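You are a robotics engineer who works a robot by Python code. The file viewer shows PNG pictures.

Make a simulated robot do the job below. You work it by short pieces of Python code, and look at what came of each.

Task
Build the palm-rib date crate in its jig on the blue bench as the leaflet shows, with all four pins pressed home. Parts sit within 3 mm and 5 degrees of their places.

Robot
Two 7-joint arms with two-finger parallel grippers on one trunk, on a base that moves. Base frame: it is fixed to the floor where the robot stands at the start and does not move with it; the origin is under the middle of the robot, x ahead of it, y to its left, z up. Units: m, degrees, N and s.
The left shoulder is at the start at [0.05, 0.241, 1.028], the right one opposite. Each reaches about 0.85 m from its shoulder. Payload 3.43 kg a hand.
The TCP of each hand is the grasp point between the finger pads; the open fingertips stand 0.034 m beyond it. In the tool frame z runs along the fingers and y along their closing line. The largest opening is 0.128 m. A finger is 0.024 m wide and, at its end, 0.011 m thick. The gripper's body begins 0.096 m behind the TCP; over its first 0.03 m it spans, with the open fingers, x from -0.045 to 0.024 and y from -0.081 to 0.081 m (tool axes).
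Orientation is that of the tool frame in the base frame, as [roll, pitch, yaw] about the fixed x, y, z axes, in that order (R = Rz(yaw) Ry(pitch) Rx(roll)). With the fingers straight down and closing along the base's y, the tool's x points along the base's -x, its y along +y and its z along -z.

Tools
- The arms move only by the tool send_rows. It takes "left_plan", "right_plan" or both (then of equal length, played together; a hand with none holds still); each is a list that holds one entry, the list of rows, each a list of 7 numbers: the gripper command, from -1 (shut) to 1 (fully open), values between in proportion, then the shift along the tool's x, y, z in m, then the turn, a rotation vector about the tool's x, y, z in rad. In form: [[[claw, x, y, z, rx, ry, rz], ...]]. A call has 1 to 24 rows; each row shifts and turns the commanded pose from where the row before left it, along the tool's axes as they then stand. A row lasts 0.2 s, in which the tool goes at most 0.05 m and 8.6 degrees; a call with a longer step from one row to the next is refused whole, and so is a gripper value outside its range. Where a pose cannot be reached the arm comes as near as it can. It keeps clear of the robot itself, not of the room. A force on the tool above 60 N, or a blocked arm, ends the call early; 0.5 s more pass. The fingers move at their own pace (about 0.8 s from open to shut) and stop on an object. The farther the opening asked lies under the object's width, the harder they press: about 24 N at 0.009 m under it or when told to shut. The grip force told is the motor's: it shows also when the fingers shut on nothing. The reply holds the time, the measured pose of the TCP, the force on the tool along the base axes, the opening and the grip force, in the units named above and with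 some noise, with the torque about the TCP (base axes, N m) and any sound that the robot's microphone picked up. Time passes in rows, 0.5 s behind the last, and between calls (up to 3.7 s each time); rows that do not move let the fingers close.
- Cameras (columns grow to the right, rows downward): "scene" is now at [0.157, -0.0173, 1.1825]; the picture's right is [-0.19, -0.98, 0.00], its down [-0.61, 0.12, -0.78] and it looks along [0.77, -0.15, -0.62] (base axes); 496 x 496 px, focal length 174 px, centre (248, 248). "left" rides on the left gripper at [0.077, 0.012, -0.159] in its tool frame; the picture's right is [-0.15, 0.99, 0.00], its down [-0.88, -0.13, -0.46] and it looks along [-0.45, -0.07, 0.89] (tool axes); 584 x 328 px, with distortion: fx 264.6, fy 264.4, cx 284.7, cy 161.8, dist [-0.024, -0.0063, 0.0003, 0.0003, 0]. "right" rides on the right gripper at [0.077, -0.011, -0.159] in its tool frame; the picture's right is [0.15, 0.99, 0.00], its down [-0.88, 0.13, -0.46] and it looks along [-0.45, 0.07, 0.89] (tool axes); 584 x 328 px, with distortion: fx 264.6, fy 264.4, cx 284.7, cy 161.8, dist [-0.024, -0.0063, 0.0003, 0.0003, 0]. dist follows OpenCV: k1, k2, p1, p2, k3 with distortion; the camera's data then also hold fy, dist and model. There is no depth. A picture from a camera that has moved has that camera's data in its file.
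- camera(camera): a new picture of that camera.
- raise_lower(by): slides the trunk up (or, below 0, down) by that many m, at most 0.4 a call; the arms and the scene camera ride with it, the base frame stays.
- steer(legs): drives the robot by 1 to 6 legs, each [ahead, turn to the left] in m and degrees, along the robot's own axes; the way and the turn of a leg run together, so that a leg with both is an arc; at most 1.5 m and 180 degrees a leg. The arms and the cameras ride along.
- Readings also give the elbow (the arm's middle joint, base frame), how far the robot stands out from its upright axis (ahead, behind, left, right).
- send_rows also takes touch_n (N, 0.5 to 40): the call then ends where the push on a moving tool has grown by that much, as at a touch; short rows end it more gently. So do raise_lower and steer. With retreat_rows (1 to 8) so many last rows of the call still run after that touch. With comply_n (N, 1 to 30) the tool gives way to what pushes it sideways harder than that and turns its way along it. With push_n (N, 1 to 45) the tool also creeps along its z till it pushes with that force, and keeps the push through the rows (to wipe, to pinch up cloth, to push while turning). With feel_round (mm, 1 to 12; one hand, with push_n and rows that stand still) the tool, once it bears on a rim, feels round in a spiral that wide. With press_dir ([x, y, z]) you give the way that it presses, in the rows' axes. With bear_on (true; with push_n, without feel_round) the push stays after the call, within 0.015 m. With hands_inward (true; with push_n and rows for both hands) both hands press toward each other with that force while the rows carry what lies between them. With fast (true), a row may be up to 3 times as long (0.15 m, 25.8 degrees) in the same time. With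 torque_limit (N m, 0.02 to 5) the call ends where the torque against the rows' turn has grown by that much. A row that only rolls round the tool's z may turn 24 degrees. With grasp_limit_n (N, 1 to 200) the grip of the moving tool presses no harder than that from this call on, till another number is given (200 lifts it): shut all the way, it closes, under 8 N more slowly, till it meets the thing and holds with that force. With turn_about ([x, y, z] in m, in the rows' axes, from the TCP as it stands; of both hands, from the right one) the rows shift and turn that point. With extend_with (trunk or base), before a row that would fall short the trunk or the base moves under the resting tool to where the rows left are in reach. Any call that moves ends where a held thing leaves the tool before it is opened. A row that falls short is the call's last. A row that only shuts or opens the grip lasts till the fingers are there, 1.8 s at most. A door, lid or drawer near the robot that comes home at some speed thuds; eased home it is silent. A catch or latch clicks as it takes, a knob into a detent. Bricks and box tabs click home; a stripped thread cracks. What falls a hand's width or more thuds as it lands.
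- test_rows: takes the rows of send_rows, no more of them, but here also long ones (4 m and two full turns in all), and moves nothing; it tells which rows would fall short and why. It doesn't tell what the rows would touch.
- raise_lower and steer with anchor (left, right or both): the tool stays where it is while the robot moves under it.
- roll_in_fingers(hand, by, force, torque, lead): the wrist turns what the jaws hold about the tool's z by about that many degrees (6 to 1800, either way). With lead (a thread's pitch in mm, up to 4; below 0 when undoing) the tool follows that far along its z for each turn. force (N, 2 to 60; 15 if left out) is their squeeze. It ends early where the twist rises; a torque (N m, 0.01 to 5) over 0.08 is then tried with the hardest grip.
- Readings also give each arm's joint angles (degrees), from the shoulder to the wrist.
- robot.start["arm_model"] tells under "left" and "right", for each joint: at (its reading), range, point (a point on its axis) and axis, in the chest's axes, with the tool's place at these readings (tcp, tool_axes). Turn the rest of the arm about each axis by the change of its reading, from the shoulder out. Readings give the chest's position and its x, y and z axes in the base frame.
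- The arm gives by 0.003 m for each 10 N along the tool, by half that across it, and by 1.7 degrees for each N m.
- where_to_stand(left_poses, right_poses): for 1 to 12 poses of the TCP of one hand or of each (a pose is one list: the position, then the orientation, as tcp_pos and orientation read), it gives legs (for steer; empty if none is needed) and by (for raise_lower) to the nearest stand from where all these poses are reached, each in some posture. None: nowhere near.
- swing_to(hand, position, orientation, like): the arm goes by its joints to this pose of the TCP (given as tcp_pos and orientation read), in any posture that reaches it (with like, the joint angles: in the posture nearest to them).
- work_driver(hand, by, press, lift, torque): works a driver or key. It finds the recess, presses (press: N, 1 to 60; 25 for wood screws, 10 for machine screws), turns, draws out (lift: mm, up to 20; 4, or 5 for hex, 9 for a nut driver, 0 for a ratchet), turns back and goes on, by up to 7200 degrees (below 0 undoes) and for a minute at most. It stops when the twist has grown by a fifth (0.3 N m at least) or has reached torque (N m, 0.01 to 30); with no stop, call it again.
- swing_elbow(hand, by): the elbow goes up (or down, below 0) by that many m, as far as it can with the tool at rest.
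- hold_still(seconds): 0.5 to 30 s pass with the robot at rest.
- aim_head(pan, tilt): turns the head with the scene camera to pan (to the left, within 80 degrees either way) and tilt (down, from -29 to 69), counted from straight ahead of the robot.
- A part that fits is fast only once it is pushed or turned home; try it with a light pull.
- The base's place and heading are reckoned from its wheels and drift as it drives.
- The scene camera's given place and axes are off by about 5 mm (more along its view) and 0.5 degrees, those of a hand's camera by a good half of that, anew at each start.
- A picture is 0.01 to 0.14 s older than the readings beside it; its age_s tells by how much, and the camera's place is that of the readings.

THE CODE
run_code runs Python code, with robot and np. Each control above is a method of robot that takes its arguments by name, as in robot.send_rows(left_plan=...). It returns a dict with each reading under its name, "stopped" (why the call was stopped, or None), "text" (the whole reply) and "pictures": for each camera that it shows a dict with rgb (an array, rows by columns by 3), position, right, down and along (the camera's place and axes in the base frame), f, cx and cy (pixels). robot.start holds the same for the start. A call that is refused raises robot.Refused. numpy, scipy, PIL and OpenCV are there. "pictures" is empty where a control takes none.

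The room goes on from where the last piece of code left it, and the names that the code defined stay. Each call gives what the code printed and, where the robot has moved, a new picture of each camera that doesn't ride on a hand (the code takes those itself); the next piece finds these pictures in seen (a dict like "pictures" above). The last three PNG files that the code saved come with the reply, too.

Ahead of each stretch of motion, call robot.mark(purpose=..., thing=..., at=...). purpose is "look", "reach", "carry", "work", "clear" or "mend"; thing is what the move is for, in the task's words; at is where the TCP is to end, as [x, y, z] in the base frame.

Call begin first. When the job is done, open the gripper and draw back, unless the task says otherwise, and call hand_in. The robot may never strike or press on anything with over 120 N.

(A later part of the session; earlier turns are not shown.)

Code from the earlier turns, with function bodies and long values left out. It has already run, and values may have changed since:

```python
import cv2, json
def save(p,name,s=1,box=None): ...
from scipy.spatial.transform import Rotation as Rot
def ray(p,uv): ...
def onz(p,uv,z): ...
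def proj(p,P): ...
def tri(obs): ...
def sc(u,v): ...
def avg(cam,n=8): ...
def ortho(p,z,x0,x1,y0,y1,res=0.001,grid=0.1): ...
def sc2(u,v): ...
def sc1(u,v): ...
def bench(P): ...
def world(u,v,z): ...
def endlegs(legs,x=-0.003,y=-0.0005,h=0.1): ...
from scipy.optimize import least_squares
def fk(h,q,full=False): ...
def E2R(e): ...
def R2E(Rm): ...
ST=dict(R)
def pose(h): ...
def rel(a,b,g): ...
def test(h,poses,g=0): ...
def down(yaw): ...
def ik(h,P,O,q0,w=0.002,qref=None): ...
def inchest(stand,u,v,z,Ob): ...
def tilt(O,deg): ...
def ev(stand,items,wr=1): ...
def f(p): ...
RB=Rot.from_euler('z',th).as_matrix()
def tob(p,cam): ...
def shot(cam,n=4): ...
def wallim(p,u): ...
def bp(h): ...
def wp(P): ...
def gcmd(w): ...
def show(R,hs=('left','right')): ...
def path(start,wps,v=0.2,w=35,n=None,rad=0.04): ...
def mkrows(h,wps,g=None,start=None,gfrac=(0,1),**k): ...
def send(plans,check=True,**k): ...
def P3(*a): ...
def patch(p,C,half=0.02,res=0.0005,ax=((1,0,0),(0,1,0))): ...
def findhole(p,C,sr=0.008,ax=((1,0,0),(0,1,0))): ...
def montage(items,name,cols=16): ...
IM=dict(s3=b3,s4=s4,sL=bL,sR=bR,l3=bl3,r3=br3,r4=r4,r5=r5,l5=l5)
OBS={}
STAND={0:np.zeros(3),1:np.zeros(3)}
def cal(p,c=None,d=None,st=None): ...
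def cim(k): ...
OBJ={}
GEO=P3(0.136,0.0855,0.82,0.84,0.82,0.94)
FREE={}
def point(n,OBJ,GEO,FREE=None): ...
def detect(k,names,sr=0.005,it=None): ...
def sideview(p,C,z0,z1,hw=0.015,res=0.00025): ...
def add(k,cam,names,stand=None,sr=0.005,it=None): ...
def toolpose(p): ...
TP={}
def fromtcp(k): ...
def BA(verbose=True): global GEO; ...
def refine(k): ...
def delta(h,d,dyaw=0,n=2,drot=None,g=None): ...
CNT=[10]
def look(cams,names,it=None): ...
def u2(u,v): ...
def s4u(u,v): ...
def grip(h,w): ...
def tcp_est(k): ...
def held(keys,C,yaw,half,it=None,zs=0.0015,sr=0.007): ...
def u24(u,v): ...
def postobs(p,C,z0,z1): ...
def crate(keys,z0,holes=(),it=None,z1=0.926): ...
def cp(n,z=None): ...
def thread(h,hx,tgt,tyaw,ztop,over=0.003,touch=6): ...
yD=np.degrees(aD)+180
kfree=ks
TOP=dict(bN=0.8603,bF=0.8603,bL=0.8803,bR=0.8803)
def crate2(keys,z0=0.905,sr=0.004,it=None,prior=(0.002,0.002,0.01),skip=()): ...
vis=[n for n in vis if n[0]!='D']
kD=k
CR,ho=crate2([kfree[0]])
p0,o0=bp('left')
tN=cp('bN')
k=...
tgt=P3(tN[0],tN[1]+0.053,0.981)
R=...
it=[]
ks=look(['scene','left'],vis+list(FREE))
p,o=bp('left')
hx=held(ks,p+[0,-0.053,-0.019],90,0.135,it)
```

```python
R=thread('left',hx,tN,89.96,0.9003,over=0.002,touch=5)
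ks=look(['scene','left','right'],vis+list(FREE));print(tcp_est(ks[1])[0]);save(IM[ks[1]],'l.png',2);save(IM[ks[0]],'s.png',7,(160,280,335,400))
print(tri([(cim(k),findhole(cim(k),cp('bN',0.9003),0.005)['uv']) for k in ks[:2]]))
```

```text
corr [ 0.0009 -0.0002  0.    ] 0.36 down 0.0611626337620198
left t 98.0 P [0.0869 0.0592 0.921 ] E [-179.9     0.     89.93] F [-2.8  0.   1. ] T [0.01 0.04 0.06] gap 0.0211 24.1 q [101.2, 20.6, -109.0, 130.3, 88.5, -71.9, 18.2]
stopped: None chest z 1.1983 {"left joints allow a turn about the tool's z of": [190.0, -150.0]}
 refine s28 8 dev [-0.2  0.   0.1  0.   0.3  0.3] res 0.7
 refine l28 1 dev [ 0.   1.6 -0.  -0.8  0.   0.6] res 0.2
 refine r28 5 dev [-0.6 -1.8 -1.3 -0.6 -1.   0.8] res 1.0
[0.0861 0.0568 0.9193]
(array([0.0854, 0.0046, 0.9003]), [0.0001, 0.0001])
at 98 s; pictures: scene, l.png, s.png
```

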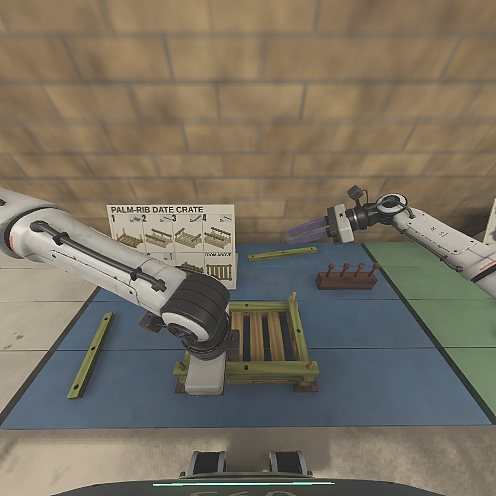

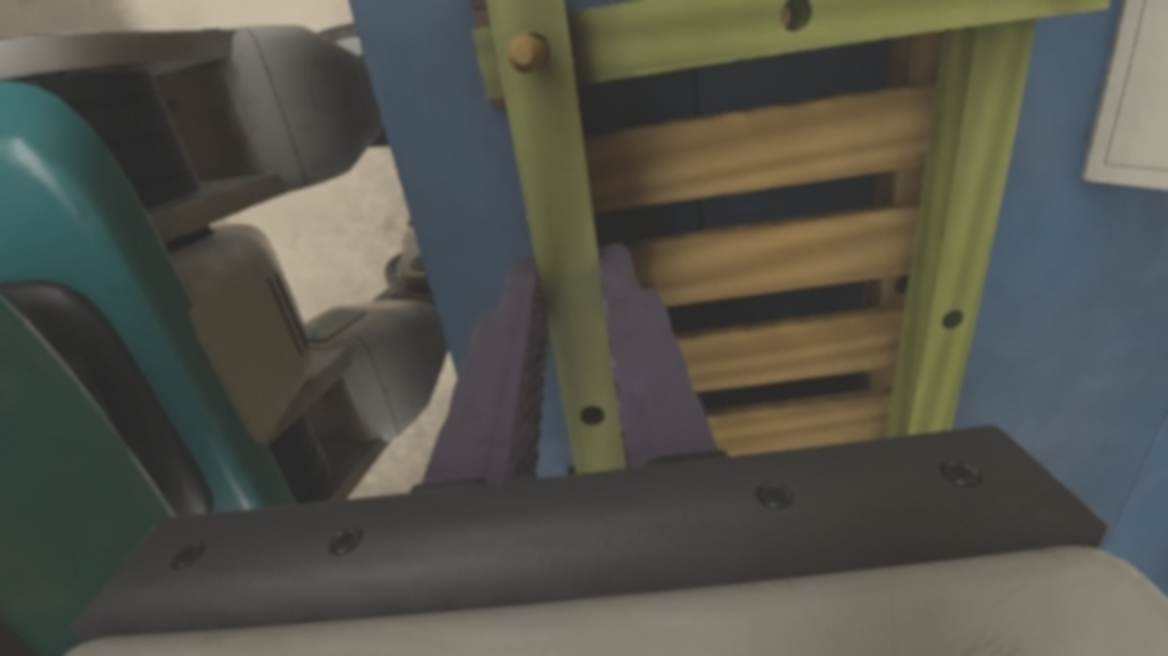

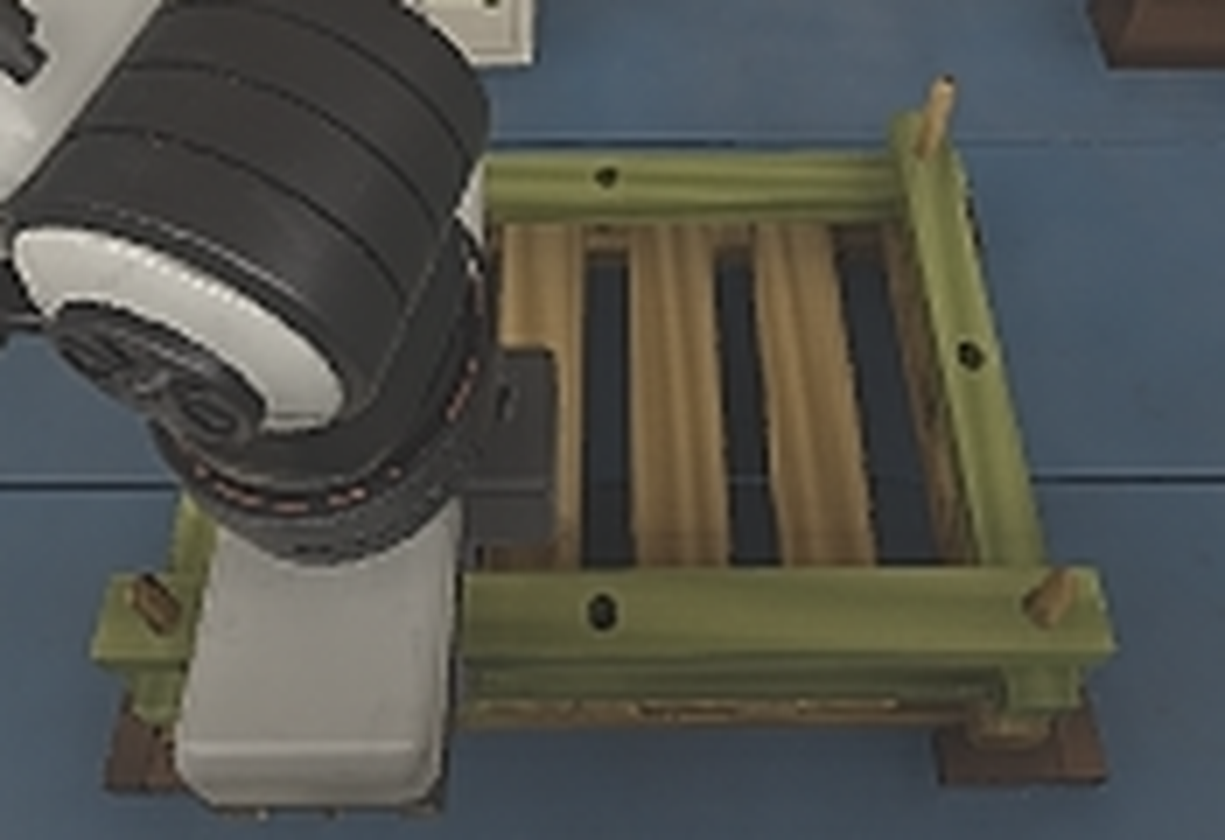

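```python
def wallim2(p,u,v0,v1,z0,z1,res=0.002):
    V,Z=np.meshgrid(np.arange(v1,v0,-res),np.arange(z1,z0,-res))
    uv=proj(p,np.stack([np.full(V.size,u),V.ravel(),Z.ravel()],1)).astype(np.float32)
    g=cv2.remap(p['rgb'].astype(np.float32).mean(2),uv[:,0].reshape(V.shape),uv[:,1].reshape(V.shape),cv2.INTER_LINEAR,borderValue=np.nan)
    g=np.log(g);g=cv2.GaussianBlur(g,(7,7),1.5)-cv2.GaussianBlur(g,(25,25),6);return g
def cor(a,b):
    m=np.isfinite(a*b);return round(float(np.corrcoef(a[m],b[m])[0,1]),2)
us=np.arange(0.62,0.665,0.004);print(us)
for a,b,box in [('s4','r17',(-0.25,0.0,0.84,1.05)),('sR','r17',(-0.25,0.0,0.84,1.05)),('s4','r14',(-0.5,-0.27,0.83,0.92)),('r4','r13',(-0.7,-0.3,0.82,0.95))]:
    print(a,b,[cor(wallim2(cim(a),u,*box),wallim2(cim(b),u,*box)) for u in us])
def wpose(P,O): return wp(P)+[float(x) for x in R2E(RB@O)]
def Hpose(tl,roll,vtip=0.16,ztip=0.814,yaw=90.5):
    O=Rot.from_euler('y',-roll,degrees=True).as_matrix()@tilt(down(yaw),tl)
    return P3(0.589,vtip,ztip)-0.034*O[:,2],O
tFg=(P3(*OBJ['F'][:2],0.838),down(100.25))
print(Hpose(45,10))
for ps in ([tFg],[tFg,Hpose(45,10)],[tFg,Hpose(45,10),(P3(0.255,0.004,0.98),down(90))]):
    r=robot.where_to_stand(right_poses=[wpose(*p) for p in ps]);print(r['text'])
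    if r.get('legs') is not None:
        x,y,h=endlegs(r['legs'],*ST['robot x, y, heading']);print(bench([x,y,0]),h+9.43)
print(bench([*ST['robot x, y, heading'][:2],0]))
print('front edge',onz(cim('s4'),s4u(300,776),0.80),onz(cim('s4'),s4u(1100,771),0.80))
```

```text
[0.62  0.624 0.628 0.632 0.636 0.64  0.644 0.648 0.652 0.656 0.66  0.664]
s4 r17 [0.32, 0.48, 0.59, 0.6, 0.56, 0.51, 0.41, 0.27, 0.16, 0.08, 0.03, -0.01]
sR r17 [0.29, 0.44, 0.56, 0.57, 0.55, 0.52, 0.43, 0.3, 0.2, 0.11, 0.03, -0.03]
s4 r14 [0.17, 0.17, 0.15, 0.13, 0.11, 0.11, 0.12, 0.16, 0.25, 0.27, 0.28, 0.27]
r4 r13 [0.15, 0.14, 0.14, 0.13, 0.1, 0.07, 0.05, 0.02, -0.03, -0.1, -0.16, -0.16]
(array([0.585 , 0.136 , 0.8377]), array([[-0.1289,  0.9848,  0.1167],
       [ 0.7071,  0.0087,  0.7071],
       [ 0.6953,  0.1736, -0.6974]]))
legs: [[0.0, -90.0], [0.15, 0.0], [0.0, 180.0]]
by: -0.2
[-0.186  -0.1441  0.    ] 89.83000000000001
legs: [[0.0, -90.0], [0.075, 0.0], [0.0, 180.0]]
by: -0.2
[-0.1857 -0.0691  0.    ] 89.83000000000001
legs: [[0.0, -90.0], [0.075, 0.0], [0.0, 180.0]]
by: -0.2
[-0.1857 -0.0691  0.    ] 89.83000000000001
[-0.1855  0.0059  0.    ]
front edge [-0.0013  0.2565  0.8   ] [-0.0019 -0.322   0.8   ]
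at 98 s; pictures: scene
```

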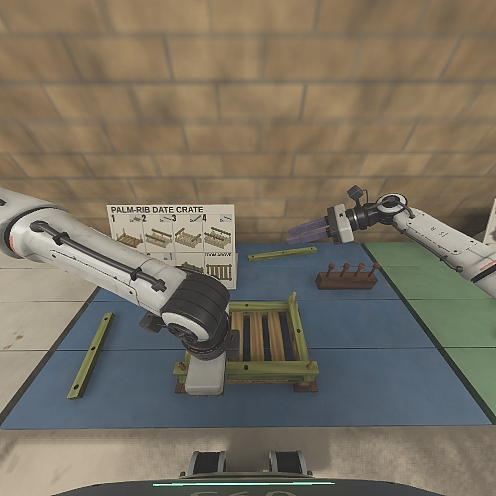

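```python
def Hpose(tl,roll,yaw,tip):
    O=Rot.from_euler('z',yaw-90,degrees=True).as_matrix()@Rot.from_euler('y',-roll,degrees=True).as_matrix()@tilt(down(90),tl)
    return P3(*tip)-0.034*O[:,2],O
Hp=Hpose(48,8,82,(0.584,0.165,0.816));print(Hp,Hp[0]-0.236*Hp[1][:,2])
items=[('pre','right',0.43,-0.16,1.0,down(100)),('F','right',0.53,-0.155,0.838,down(100)),('farhi','right',0.255,0.004,0.99,down(90)),('H','right',*Hp[0],Hp[1]),('Lshort','right',0.17,0.139,0.98,down(180)),('A','left',0.15,0.425,0.838,down(190)),('Lshort','left',0.17,0.139,0.98,down(180))]
for st in [(-0.21,0,38,1.198),(-0.21,0,45,1.198),(-0.21,0,52,1.198),(-0.21,0,45,1.12)]: ev(st,items,wr=2)
def toolview(p,T,off,ax,half=0.17):
    im,_,_=patch(p,T[0]+T[1]@off,half,0.0005,ax=(T[1]@np.array(ax[0]),T[1]@np.array(ax[1])));im=np.clip(im,0,255).astype(np.uint8)
    for a in range(0,im.shape[0],20):
        for b in range(0,im.shape[0],20): cv2.circle(im,(a,b),1,(255,255,0) if a!=340 and b!=340 else (255,0,0),-1)
    return im
montage([('s1 left',toolview(IM['s1'],TP['l0'],P3(0.024,0,-0.1),((0,0,-1),(0,1,0)))),('sR right',toolview(cim('sR'),TP['r3'],P3(0.024,0,-0.1),((0,0,-1),(0,1,0))))],'m.png',2)
montage([(k,cv2.resize(IM[k]['rgb'][:,:260],None,fx=2,fy=2,interpolation=cv2.INTER_CUBIC)) for k in ('r7','r12','r15')],'m2.png',3)
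```

```text
(array([0.5773, 0.1404, 0.8385]), array([[-0.0093,  0.9806,  0.1956],
       [ 0.677 , -0.1378,  0.723 ],
       [ 0.7359,  0.1392, -0.6626]])) [ 0.5312 -0.0302  0.9949]
stand (-0.21, 0, 38, 1.198)
  pre      right [ 98.  83. -93.  92. -89.  96. -53.] err 0.000 0.0 P [ 0.41 -0.52 -0.2 ] elb [ 0.11 -0.55  0.01]
  F        right [ 79.  62. -98.  52. -83.  72. -73.] err 0.000 0.0 P [ 0.49 -0.58 -0.36] elb [ 0.21 -0.51 -0.04]
  farhi    right [ 98.  68. -93. 124. -85.  92.   4.] err 0.000 0.0 P [ 0.37 -0.28 -0.21] elb [ 0.18 -0.52  0.02]
  H        right [ 67.  36. -82.  26. -42.  46. -87.] err 0.000 0.0 P [ 0.71 -0.37 -0.36] elb [ 0.29 -0.41 -0.1 ]
  Lshort   right [ 96.  38. -93. 116. -86.  88. -63.] err 0.000 0.0 P [ 0.39 -0.12 -0.22] elb [ 0.31 -0.41  0.03]
  A        left  [  80.   19.  -97.   69.  -96.   77. -158.] err 0.000 0.0 P [ 0.55  0.11 -0.36] elb [ 0.34  0.33 -0.06]
  Lshort   left  [  95.   -9.  -92.   79.  -84.   88. -130.] err 0.000 0.0 P [ 0.39 -0.12 -0.22] elb [0.35 0.17 0.03]
stand (-0.21, 0, 45, 1.198)
  pre      right [ 98.  95. -91.  96. -90.  98. -54.] err 0.000 0.0 P [ 0.34 -0.57 -0.2 ] elb [ 0.04 -0.55 -0.  ]
  F        right [  80.   75. -102.   60.  -81.   70.  -71.] err 0.000 0.0 P [ 0.41 -0.63 -0.36] elb [ 0.15 -0.54 -0.02]
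  farhi    right [ 98.  80. -93. 130. -85.  93.   5.] err 0.000 0.0 P [ 0.33 -0.33 -0.21] elb [ 0.12 -0.54  0.01]
  H        right [ 64.  53. -87.  43. -37.  38. -84.] err 0.000 0.0 P [ 0.66 -0.46 -0.36] elb [ 0.23 -0.48 -0.09]
  Lshort   right [ 96.  47. -93. 123. -86.  89. -59.] err 0.000 0.0 P [ 0.37 -0.17 -0.22] elb [ 0.27 -0.46  0.02]
  A        left  [  79.    7.  -96.   57.  -95.   78. -164.] err 0.000 0.0 P [ 0.56  0.05 -0.36] elb [ 0.35  0.26 -0.06]
  Lshort   left  [  95.  -18.  -92.   71.  -84.   88. -137.] err 0.000 0.0 P [ 0.37 -0.17 -0.22] elb [0.34 0.13 0.03]
stand (-0.21, 0, 52, 1.198)
  pre      right [ 98. 107. -89. 100. -91.  99. -56.] err 0.000 0.0 P [ 0.27 -0.6  -0.2 ] elb [-0.02 -0.54 -0.01]
  F        right [  81.   87. -106.   65.  -79.   67.  -72.] err 0.000 0.0 P [ 0.33 -0.68 -0.36] elb [ 0.09 -0.55 -0.01]
  farhi    right [ 98.  93. -92. 135. -86.  95.   5.] err 0.000 0.0 P [ 0.29 -0.36 -0.21] elb [ 0.06 -0.55  0.  ]
  H        right [ 64.  66. -94.  53. -25.  33. -89.] err 0.000 0.0 P [ 0.6  -0.53 -0.36] elb [ 0.18 -0.52 -0.06]
  Lshort   right [ 97.  58. -94. 130. -86.  89. -56.] err 0.000 0.0 P [ 0.34 -0.21 -0.22] elb [ 0.23 -0.49  0.02]
  A        left  [  81.   -6. -101.   44.  -90.   76. -171.] err 0.003 0.5 P [ 0.56 -0.02 -0.36] elb [ 0.35  0.19 -0.05]
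  Lshort   left  [  93.  -22.  -90.   69.  -87.   88. -141.] err 0.012 1.9 P [ 0.34 -0.21 -0.22] elb [0.33 0.11 0.02]
stand (-0.21, 0, 45, 1.12)
  pre      right [105.  92. -84.  93. -89. 112. -54.] err 0.000 0.0 P [ 0.34 -0.57 -0.12] elb [ 0.06 -0.55  0.01]
  F        right [ 89.  79. -98.  65. -86.  82. -69.] err 0.000 0.0 P [ 0.41 -0.63 -0.28] elb [ 0.13 -0.54 -0.  ]
  farhi    right [107.  77. -86. 126. -75. 104.   6.] err 0.000 0.0 P [ 0.33 -0.33 -0.13] elb [ 0.13 -0.54  0.03]
  H        right [ 73.  60. -88.  55. -48.  40. -70.] err 0.000 0.0 P [ 0.66 -0.46 -0.28] elb [ 0.22 -0.5  -0.05]
  Lshort   right [105.  47. -88. 120. -74.  96. -60.] err 0.000 0.0 P [ 0.37 -0.17 -0.14] elb [ 0.27 -0.45  0.06]
  A        left  [  87.    9.  -95.   62.  -90.   84. -162.] err 0.000 0.0 P [ 0.56  0.05 -0.28] elb [ 0.36  0.27 -0.02]
  Lshort   left  [ 105.  -18.  -88.   68.  -76.   93. -139.] err 0.000 0.0 P [ 0.37 -0.17 -0.14] elb [0.33 0.13 0.08]
at 98 s; pictures: m.png, m2.png
```

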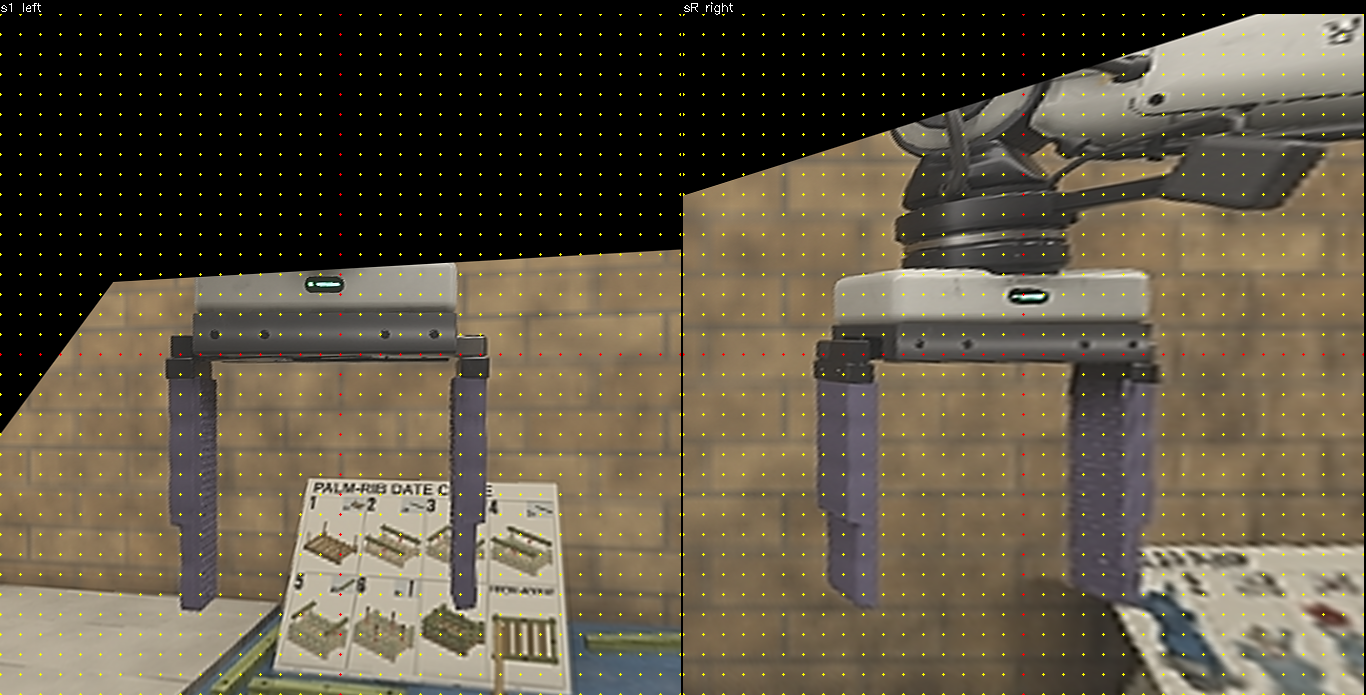

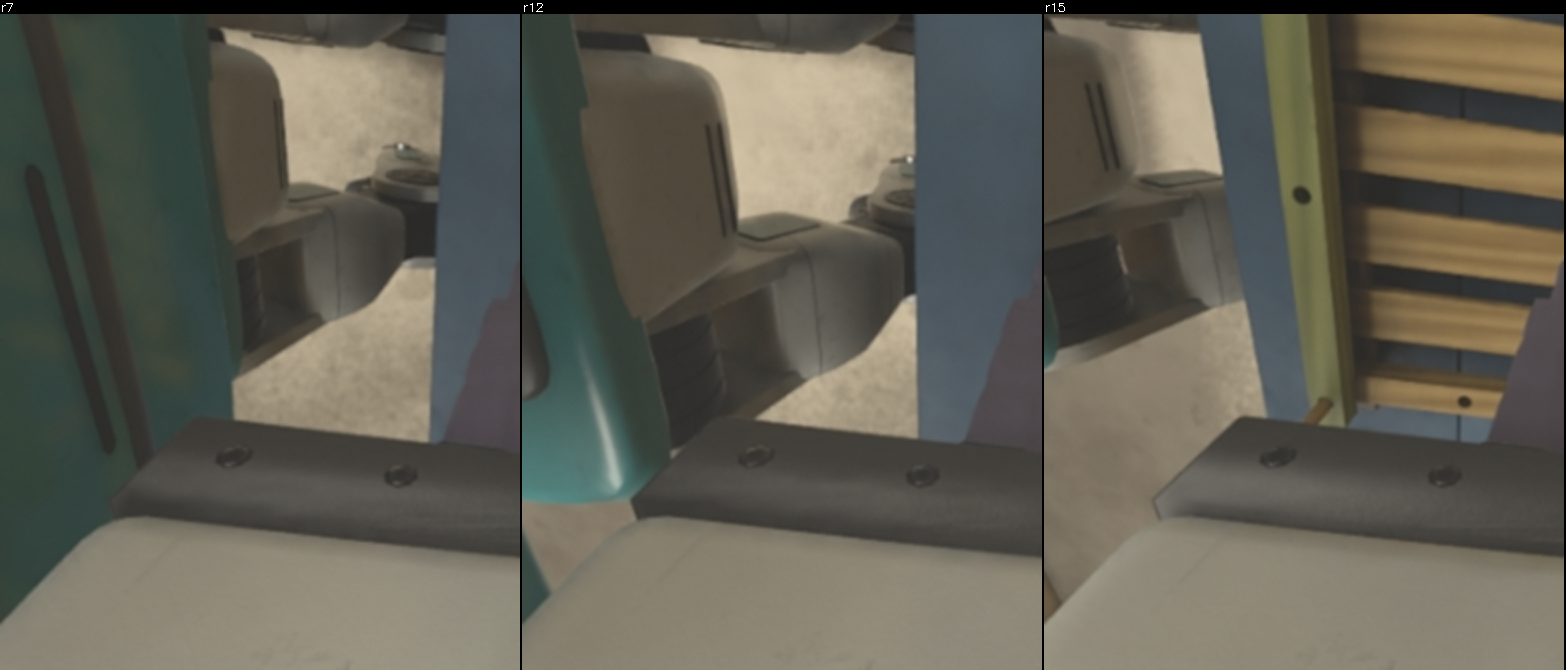

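```python
p0,o0=bp('left');tA=P3(*OBJ['A'][:2],0.99);yA=np.degrees(OBJ['A'][2])+180
robot.mark(purpose='clear',thing='third long rib',at=wp(tA))
R=send({'left':[grip('left',0.042)]},check=False)
rl=mkrows('left',[(p0+[0,0,0.085],o0),(tA,down(yA))],v=0.2,rad=0.05)
R=send({'left':rl,'right':mkrows('right',[(P3(0.44,-0.16,0.96),down(100))],n=len(rl))})
TOP['bN']=0.9003;FREE.clear()
ks=look(['scene','left','right'],vis);CR,ho=crate2(ks[:1],0.93);kpre=ks
save(IM[ks[2]],'r.png',2)
```

```text
left t 98.8 P [0.0875 0.06   0.9202] E [180.     0.    89.93] F [-0.6  0.3  0.3] T [ 0.02 -0.03  0.  ] gap 0.0421 0.0 q [101.2, 20.6, -109.0, 130.2, 88.6, -71.9, 18.0]
stopped: None chest z 1.1983 {'left_mean force': [-1.14, 0.07, 0.18], 'right_mean force': [-0.12, -0.03, 0.03], "left joints allow a turn about the tool's z of": [190.0, -150.0]}
left t 102.9 P [0.1507 0.4219 0.9888] E [ 179.9     0.1  -170.37] F [-0.   0.7 -0.1] T [ 0.01  0.   -0.01] gap 0.0421 0.1 q [114.5, 90.5, -109.0, 120.6, 92.5, -94.8, 40.0]
right t 102.9 P [ 0.4409 -0.1599  0.9605] E [179.9   -0.1  100.03] F [ 0.1 -0.1 -0.7] T [ 0.01 -0.02  0.  ] gap 0.0397 0.1 q [89.3, 13.8, -88.7, 43.7, -91.2, 90.2, -70.2]
stopped: None chest z 1.1982 {"left joints allow a turn about the tool's z of": [210.0, -130.0], "right joints allow a turn about the tool's z of": [240.0, -100.0]}
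 refine s29 6 dev [ 0.1 -0.1  0.4  0.  -0.   0.3] res 0.8
 refine l29 3 dev [ 0.2 -1.1  0.4  0.9  0.   0.2] res 0.6
 refine r29 1 dev [-0.2 -0.5 -0.   0.3 -0.2 -0.1] res 0.1
crate [0.1706 0.0038] -0.05 sd [0.4 0.4 3.2] [] res []
    s29 bN [0.0857 0.0045 0.9003] [0.  0.7]
    s29 bF [0.2558 0.0038 0.8603] [0.2 0.1]
    s29 bL [0.1705 0.1383 0.8803] [-0.2 -0.5]
    s29 bR [ 0.1705 -0.1315  0.8803] [ 0.  -0.2]
at 103 s; pictures: scene, r.png
```

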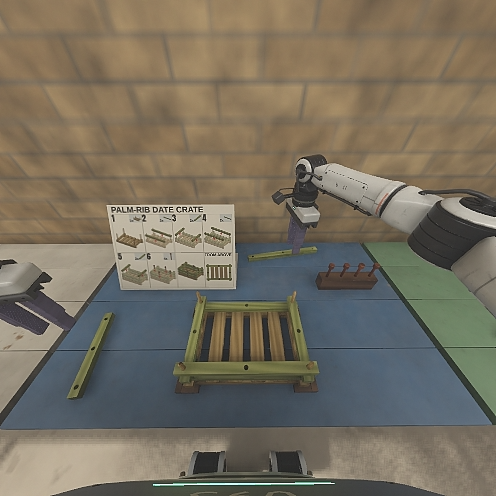

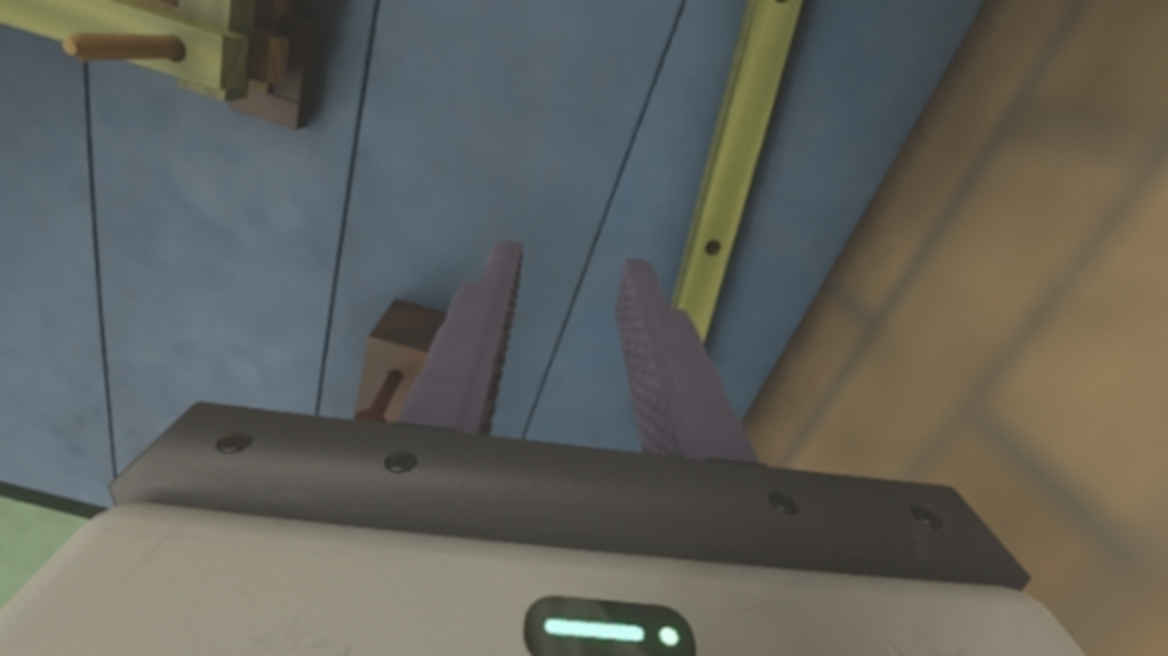

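```python
for k,n,P in ho: FREE['x'+n[1]+'2']=P
robot.mark(purpose='reach',thing='fourth long rib',at=wp(tFg[0]))
R=robot.steer(legs=[[-0.027,42]],anchor='right');show(R);print(R['robot x, y, heading'],bench([*R['robot x, y, heading'][:2],0]),bench(R['right_elbow']))
REF=2;STAND[2]=np.zeros(3)
CNT[0]+=1;it=[]
for c in ('scene','right'): add(c[0]+str(CNT[0]),c,vis+list(FREE),sr=0.012,it=it)
montage(it,'m.png');save(IM['r%d'%CNT[0]],'r.png',2);print(CNT)
```

```text
left t 109.6 P [-0.2393  0.5316  0.9889] E [-180.      0.3  -128.67] F [ 0.1  0.2 -0.2] T [-0.   -0.05  0.02] gap 0.0421 0.1 q [113.4, 90.6, -107.8, 120.7, 92.5, -94.7, 39.8]
right t 109.6 P [ 0.4412 -0.1603  0.96  ] E [180.     0.    99.93] F [ 0.2 -0.1 -0.6] T [ 0.02  0.   -0.01] gap 0.0397 0.0 q [84.6, 88.1, -85.0, 92.1, -90.3, 89.6, -54.0]
stopped: None chest z 1.1987 {}
[0.2957, -0.2014, 32.4] [-0.2083 -0.0022  0.    ] [ 0.2156 -0.3593  1.1983]
[30]
at 110 s; pictures: scene, m.png, r.png
```

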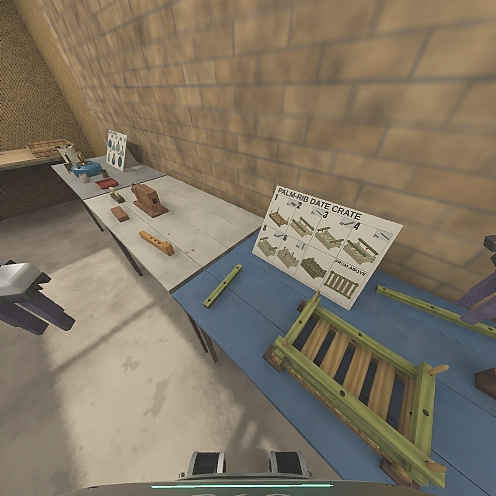

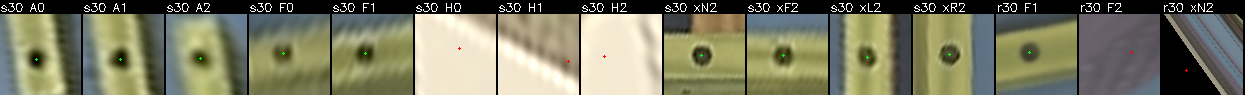

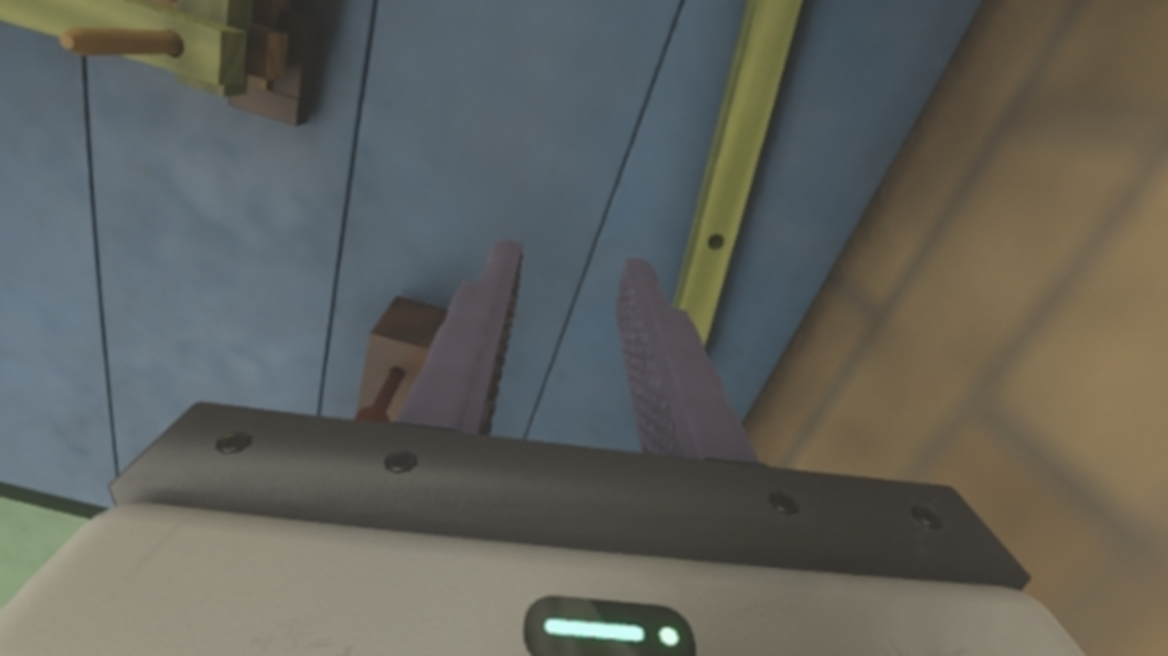

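```python
TB=P3(-0.533,0.148,0)
def bench(P): return RB.T@np.array(P,float)+TB
def world(u,v,z): return RB@(P3(u,v,z)-TB)
def reframe(keys):
    global RB,TB
    ob=[(k,point(n,OBJ,GEO,FREE),uv) for (k,n),uv in OBS.items() if k in keys]
    f=lambda x:np.concatenate([proj(cal(IM[k],None,None,x),P)[0]-uv for k,P,uv in ob])/0.2
    s=least_squares(f,np.zeros(3),x_scale=1e-3,loss='soft_l1');x=s.x;print('reframe',x,'res px',(s.fun*0.2).round(1))
    Rz=Rot.from_rotvec([0,0,x[2]]).as_matrix();t=P3(x[0],x[1],0)
    RB=RB@Rz.T;TB=Rz@TB+t
    for k in keys:
        IM[k]['position']=Rz@IM[k]['position']+t;IM[k]['stand']=1
        for a in ('right','down','along'): IM[k][a]=Rz@IM[k][a]
REF=1;del STAND[2]
reframe(['s30','r30']);print(bp('right')[0])
tF_=P3(*OBJ['F'][:2],0.8378);yF=np.degrees(OBJ['F'][2])+180
robot.mark(purpose='reach',thing='fourth long rib',at=wp(tF_))
R=send({'right':mkrows('right',[(P3(tF_[0]-0.004,tF_[1],0.91),down(yF)),(P3(tF_[0],tF_[1],0.872),down(yF))],v=0.13)})
k=look(['right'],vis)[0];print(tcp_est(k)[0],tF_);save(IM[k],'r.png',2)
```

```text
reframe [ 0.0003 -0.0008 -0.0051] res px [ 0.1  0.2 -0.1  0.   0.1  0.2 -0.1  0.1  0.1  0.   0.1 -0.1 -0.  -0.2
  0.1 -0.1  0.1 -0.2 -0.3 -0.2]
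[ 0.4407 -0.1633  0.96  ]
right t 111.4 P [ 0.5291 -0.1545  0.8686] E [-179.9     0.    100.14] F [1.1 0.8 0.4] T [-0.    0.01  0.02] gap 0.0397 0.1 q [75.2, 70.2, -87.1, 59.2, -88.6, 78.0, -69.9]
stopped: None chest z 1.1987 {"right joints allow a turn about the tool's z of": [240.0, -100.0]}
 refine r31 1 dev [ 0.5  0.7  0.1 -0.3  0.2  0. ] res 0.1
[ 0.529  -0.1549  0.8689] [ 0.5299 -0.1552  0.8378]
at 111 s; pictures: scene, r.png
```

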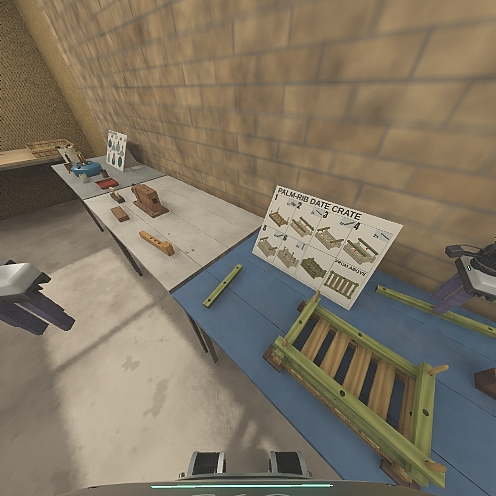

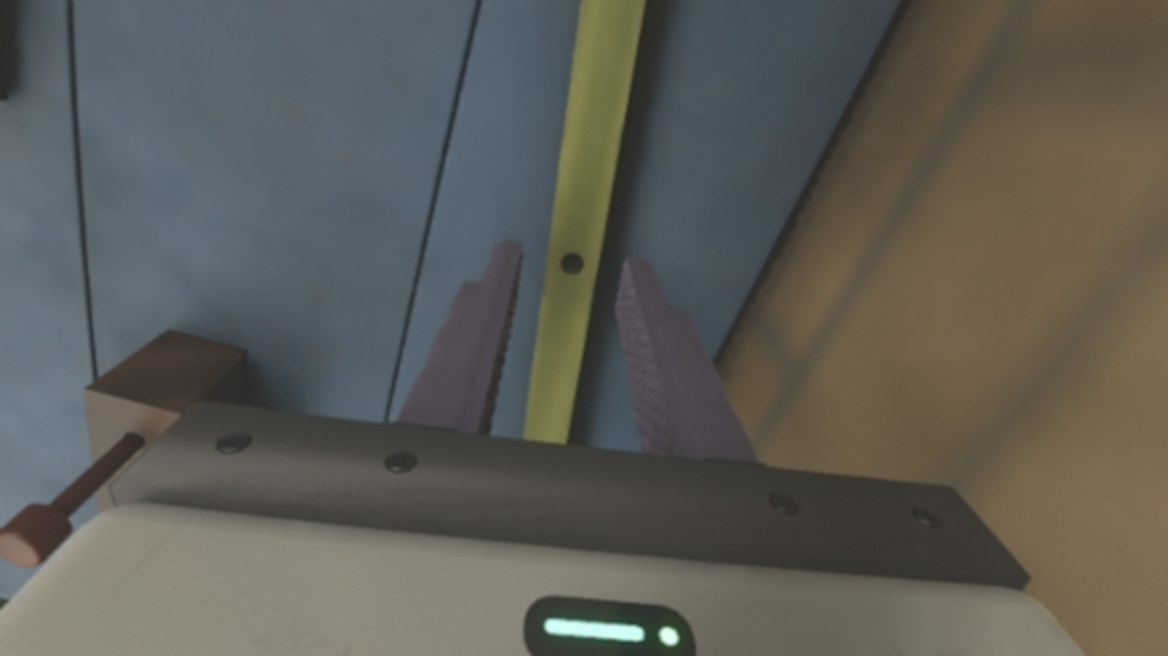

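```python
R=send({'right':mkrows('right',[(tF_-[0.0005,0,0.001],down(yF))],v=0.08)+[[-1,0,0,0,0,0,0]]});assert 0.019<R['right_finger_gap']<0.024
vis=[n for n in vis if n[0]!='F']
p0,o0=bp('right');off=P3(0,tF_[1]-p0[1],0.8201-p0[2]);print(off)
tF=cp('bF');tgt=P3(tF[0],tF[1]-off[1],0.964-off[2])
robot.mark(purpose='carry',thing='fourth long rib',at=wp([tgt[0],tgt[1],0.918]))
R=send({'right':mkrows('right',[(p0+[-0.003,0,0.06],o0),(P3(0.47,-0.15,0.995),down(97)),(P3(0.36,-0.12,1.0),down(93)),(P3(tgt[0]+0.012,tgt[1]-0.015,0.999),down(90.1)),(tgt,down(89.9))],v=0.18,rad=0.05)})
it=[];ks=look(['scene','right'],vis+list(FREE))
p,o=bp('right');print(tcp_est(ks[1])[0]);hx=held(ks,p+off,90,0.135,it);print('target',tF)
save(IM[ks[1]],'r.png',2);montage(it,'m.png',10)
```

```text
right t 113.1 P [ 0.5287 -0.1554  0.8372] E [-179.9     0.    100.04] F [-0.6 -0.9  0.4] T [-0.04 -0.01  0.02] gap 0.0215 24.3 q [71.4, 68.3, -87.5, 56.3, -87.3, 74.0, -71.1]
stopped: None chest z 1.1987 {"right joints allow a turn about the tool's z of": [240.0, -100.0]}
[ 0.      0.0002 -0.0171]
right t 116.6 P [0.2531 0.0013 0.9797] E [179.6   -0.2   90.44] F [ 0.   0.4 -1.4] T [-0.02  0.01  0.04] gap 0.0215 23.8 q [87.4, 73.3, -83.3, 127.3, -88.5, 93.6, 5.0]
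stopped: None chest z 1.1987 {"right joints allow a turn about the tool's z of": [160.0, -170.0]}
 refine s32 7 dev [ 0.  -0.1  0.3 -0.3  0.1 -0.7] res 0.4
 refine r32 2 dev [ 0.3  1.   0.1 -0.7  0.2 -0.1] res 0.1
[0.2542 0.003  0.9801]
held [0.2542 0.0037 0.962 ] yaw 90.48 pitch 0.04 sd [0.9 0.5 1. ] [0.4 0.4] [('s32', 0), ('s32', 2)] res px [ 0.  0. -0. -0.]
target [0.2556 0.0037 0.8206]
at 117 s; pictures: scene, r.png, m.png
```

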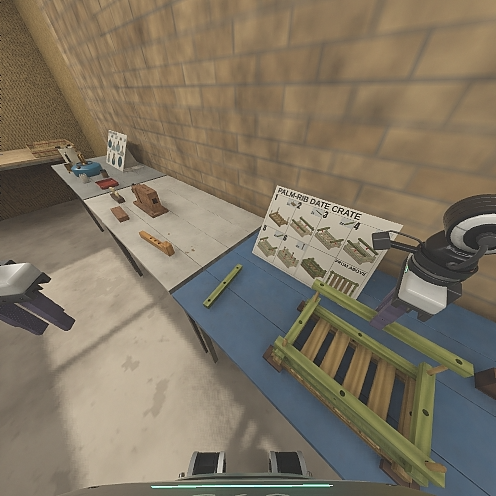

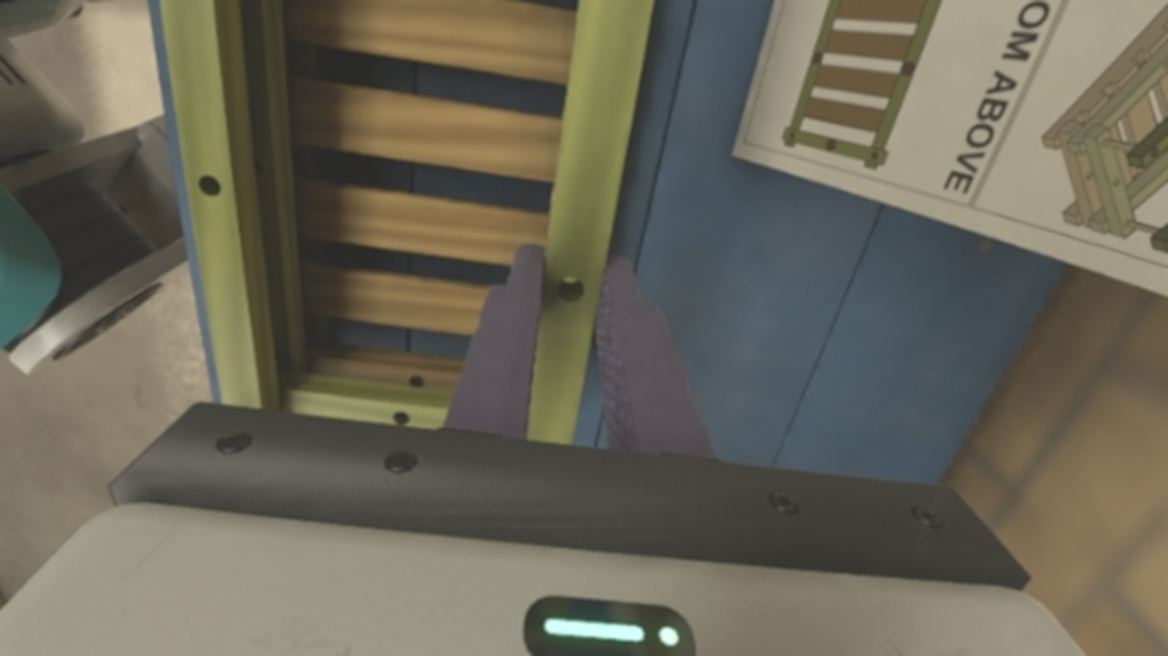

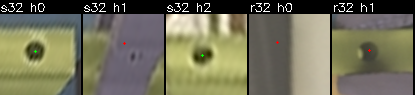

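```python
R=thread('right',hx,tF,89.95,0.9003,over=0.003,touch=5)
ks=look(['scene','right'],vis+['xN2','xL2','xR2']);print(tcp_est(ks[1])[0]);save(IM[ks[0]],'s.png',5,(250,260,480,496))
```

```text
corr [ 0.0013 -0.0001  0.    ] -0.53 down 0.06465901795291429
right t 120.5 P [0.2553 0.0018 0.9194] E [179.7    0.    89.84] F [-0.2 -0.  -2.1] T [-0.04  0.03  0.11] gap 0.0215 24.0 q [79.6, 72.9, -87.4, 126.3, -97.2, 85.9, 5.3]
stopped: stopped in row 15 (right hand): the force on the tool changed by as much as was asked; the commanded pose now lies on the row's line, as far along as the tool got chest z 1.1987 {"right joints allow a turn about the tool's z of": [160.0, -170.0], 'stopped in row 15 (right hand)': "the force on the tool changed by as much as was asked; the commanded pose now lies on the row's line, as far along as the tool got"}
 refine s33 6 dev [ 0.  -0.1  0.4 -0.3 -0.  -0.6] res 0.4
 refine r33 1 dev [-0.5 -1.3 -0.7  0.5 -0.4  0.4] res 0.2
[0.2549 0.0021 0.9178]
at 121 s; pictures: scene, s.png
```

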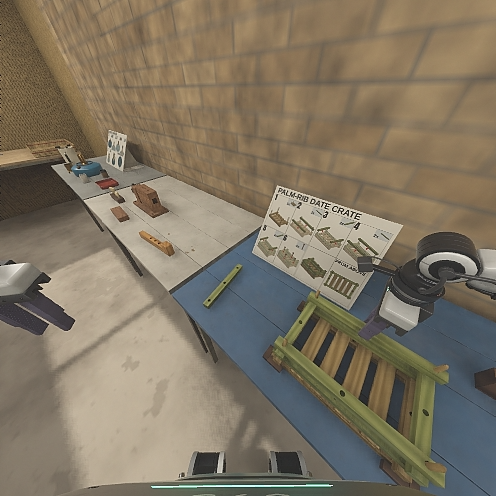

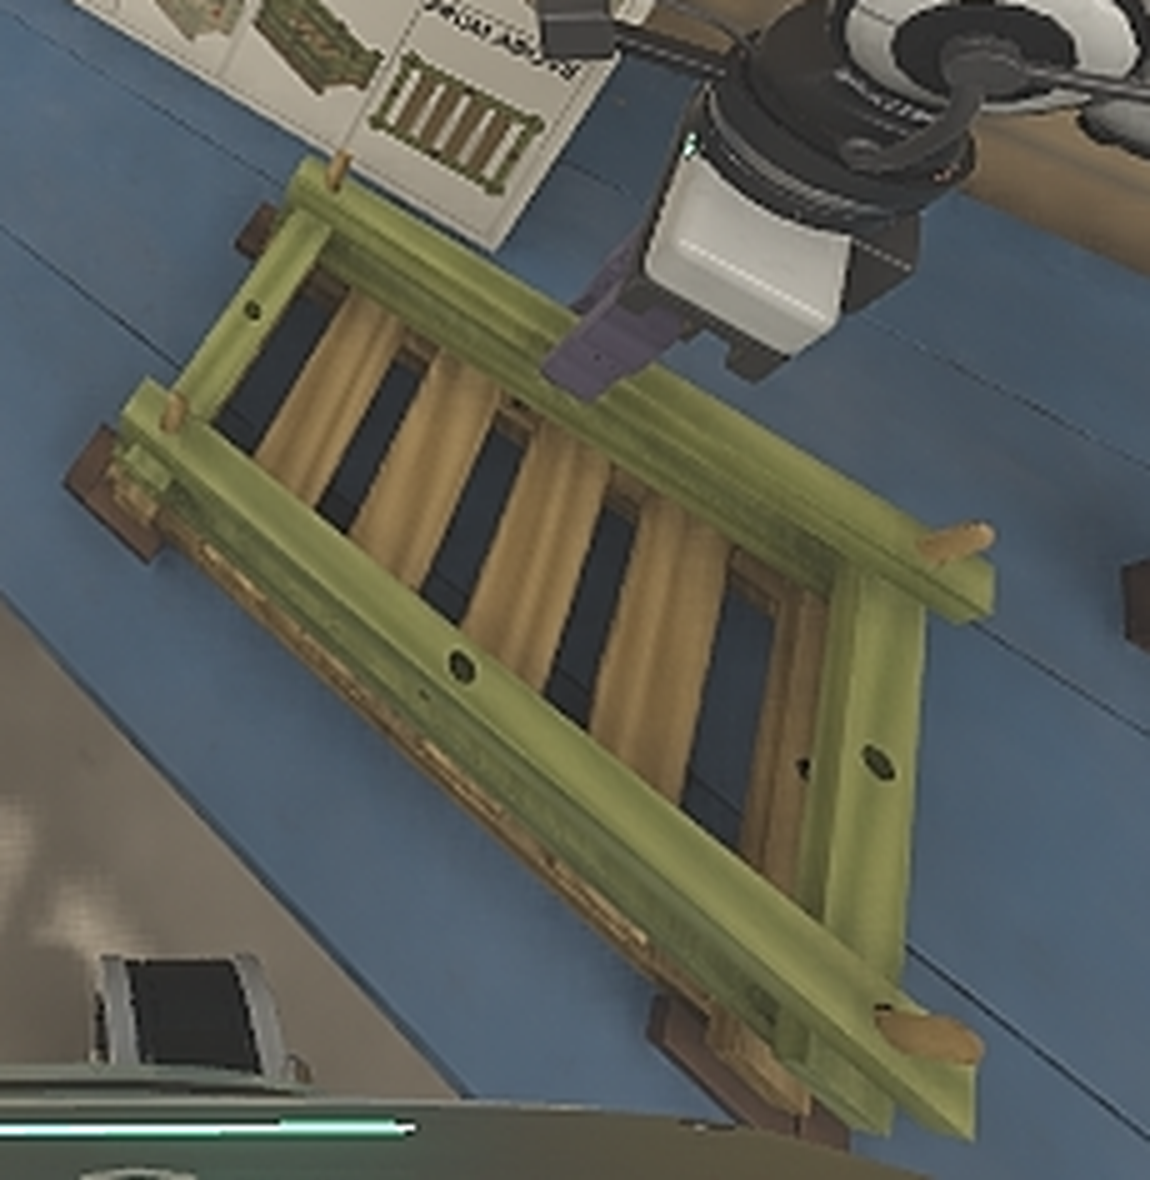

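```python
c=cim('r17')
def onplane(p,uv,ax,val):
    o,d=ray(p,uv);return o+d*(val-o[ax])/d[ax]
print('fin foot',onz(c,u24(720,208),0.803),onz(c,u24(580,207),0.803),'top',onplane(c,u24(697,35),1,0.124))
def box(x,y,z,s=0.006):
    g=[np.linspace(a,b,max(2,int((b-a)/s)+2)) for a,b in (x,y,z)];P=np.stack(np.meshgrid(*g),-1).reshape(-1,3)
    m=np.zeros(len(P),bool)
    for i,(a,b) in enumerate((x,y,z)): m|=np.isclose(P[:,i],a)|np.isclose(P[:,i],b)
    return P[m]
def handpts(w,s=-1):
    d={}
    for nm,sg in (('fin+',1),('fin-',-1)):
        d[nm]=np.r_[box((-.012,.012),(w/2,w/2+.011),(-.011,.034)),box((-.013,.013),(w/2,w/2+.016),(-.096,-.011))]*[1,sg,1]
    d['body']=box((-.045,.024),(-.066,.066),(-.143,-.096),0.01)
    a=np.linspace(0,6.28,24);d['cyl']=np.array([[.045*np.cos(t),.045*np.sin(t),z] for t in a for z in np.linspace(-.27,-.143,8)])
    d['cam']=box((-.023,.023),(-.023,.023),(-.028,.003),0.008)@E2R([-27.13,0,90+8.45*s]).T+[0.077,0.0115*s,-0.161]
    return d
def dbox(P,lo,hi):
    q=np.maximum(np.array(lo)-P,P-np.array(hi));return np.linalg.norm(np.maximum(q,0),axis=1)+np.minimum(q.max(1),0)
def obst(P):
    e=np.array([0.149,0,0.262]);L=np.linalg.norm(e);e/=L;n=np.array([e[2],0,-e[0]]);Q=P-[0.3525,0,0.805]
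    B=np.stack([Q@e,Q[:,1],Q@n],1)
    fin=np.stack([np.abs(P[:,1]-0.126)-0.003,P[:,0]-(0.536-0.19*(P[:,2]-0.803)),-B[:,2]],1)
    return dict(wall=0.632-P[:,0],table=P[:,2]-0.800,board=dbox(B,[0,0.043,0],[L,0.464,0.005]),plate=dbox(P,[0.352,0.043,0.79],[0.545,0.464,0.804]),
      fin=np.linalg.norm(np.maximum(fin,0),axis=1)+np.minimum(fin.max(1),0),crate=dbox(P,[0.06,-0.155,0.8],[0.28,0.163,0.935]),pins=dbox(P,[0.348,-0.455,0.8],[0.39,-0.258,0.915]))
def clear(poses,w,stand=None,q0=None):
    hp=handpts(w);best={}
    for T in poses:
        parts={k:(T[0]+v@T[1].T,0) for k,v in hp.items()}
        if stand:
            P,O=inchest(stand,*T[0],T[1]);q0,e,_,_=ik('right',P,O,q0);pts=fk('right',q0,True)[2]
            Rz=Rot.from_euler('z',stand[2],degrees=True).as_matrix();el,wr=[Rz@pts[i]+[stand[0],stand[1],stand[3]] for i in (3,5)]
            parts['forearm']=(np.linspace(el,wr,12),0.055)
        for k,(P,r) in parts.items():
            for o,d in obst(P).items():
                if o not in best or d.min()-r<best[o][0]: best[o]=(round(float(d.min()-r),4),k)
    return best
STD=(-0.208,-0.002,41.6,1.198)
for tl,ro,ya,tip in [(48,8,82,(0.584,0.165,0.816)),(52,7,81,(0.585,0.163,0.816)),(55,6,80,(0.586,0.163,0.816))]:
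    Hp=Hpose(tl,ro,ya,tip);print(tl,ro,ya,clear([Hp],0.040,STD,[64,53,-87,43,-37,38,-84]))
Hp=Hpose(52,7,81,(0.585,0.163,0.816));p0,o0=bp('right')
pre=(Hp[0]+[-0.025,-0.16,0.035],Hp[1]);wps=[(p0+[0,0,0.08],o0),(P3(0.36,-0.10,1.0),tilt(down(87),18)),pre]
print(clear(path((p0,o0),wps,n=30)[7:],0.04,STD,ST['right_joint angles']))
print(clear(path(pre,[(Hp[0]+[-0.002,-0.03,0.015],Hp[1]),Hp],n=12),0.04,STD,[64,53,-87,43,-37,38,-84]))
rows=mkrows('right',wps,n=16)+mkrows('right',[Hp],start=pre,n=7);print(robot.test_rows(right_plan=[rows])['text'])
```

```text
fin foot [0.5356 0.1254 0.803 ] [0.4218 0.1315 0.803 ] top [0.4937 0.124  0.9464]
48 8 82 {'wall': (0.0083, 'body'), 'table': (0.0029, 'fin-'), 'board': (0.0163, 'cam'), 'plate': (0.008, 'fin-'), 'fin': (0.009, 'fin-'), 'crate': (0.1032, 'forearm'), 'pins': (0.1518, 'forearm')}
52 7 81 {'wall': (0.0079, 'body'), 'table': (0.0028, 'fin-'), 'board': (0.0204, 'cam'), 'plate': (0.0088, 'fin-'), 'fin': (0.0094, 'fin-'), 'crate': (0.0942, 'forearm'), 'pins': (0.1408, 'forearm')}
55 6 80 {'wall': (0.0072, 'body'), 'table': (0.003, 'fin-'), 'board': (0.0241, 'cam'), 'plate': (0.0096, 'fin-'), 'fin': (0.0097, 'fin-'), 'crate': (0.0868, 'forearm'), 'pins': (0.1336, 'forearm')}
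{'wall': (0.0329, 'body'), 'table': (0.0378, 'fin-'), 'board': (0.0708, 'fin-'), 'plate': (0.0545, 'fin-'), 'fin': (0.1078, 'fin-'), 'crate': (0.0291, 'fin-'), 'pins': (0.0947, 'forearm')}
{'wall': (0.0079, 'body'), 'table': (0.0028, 'fin-'), 'board': (0.0111, 'cam'), 'plate': (0.0088, 'fin-'), 'fin': (0.0094, 'fin-'), 'crate': (0.0948, 'forearm'), 'pins': (0.0924, 'forearm')}
every row is in reach
at 121 s; pictures: scene
```

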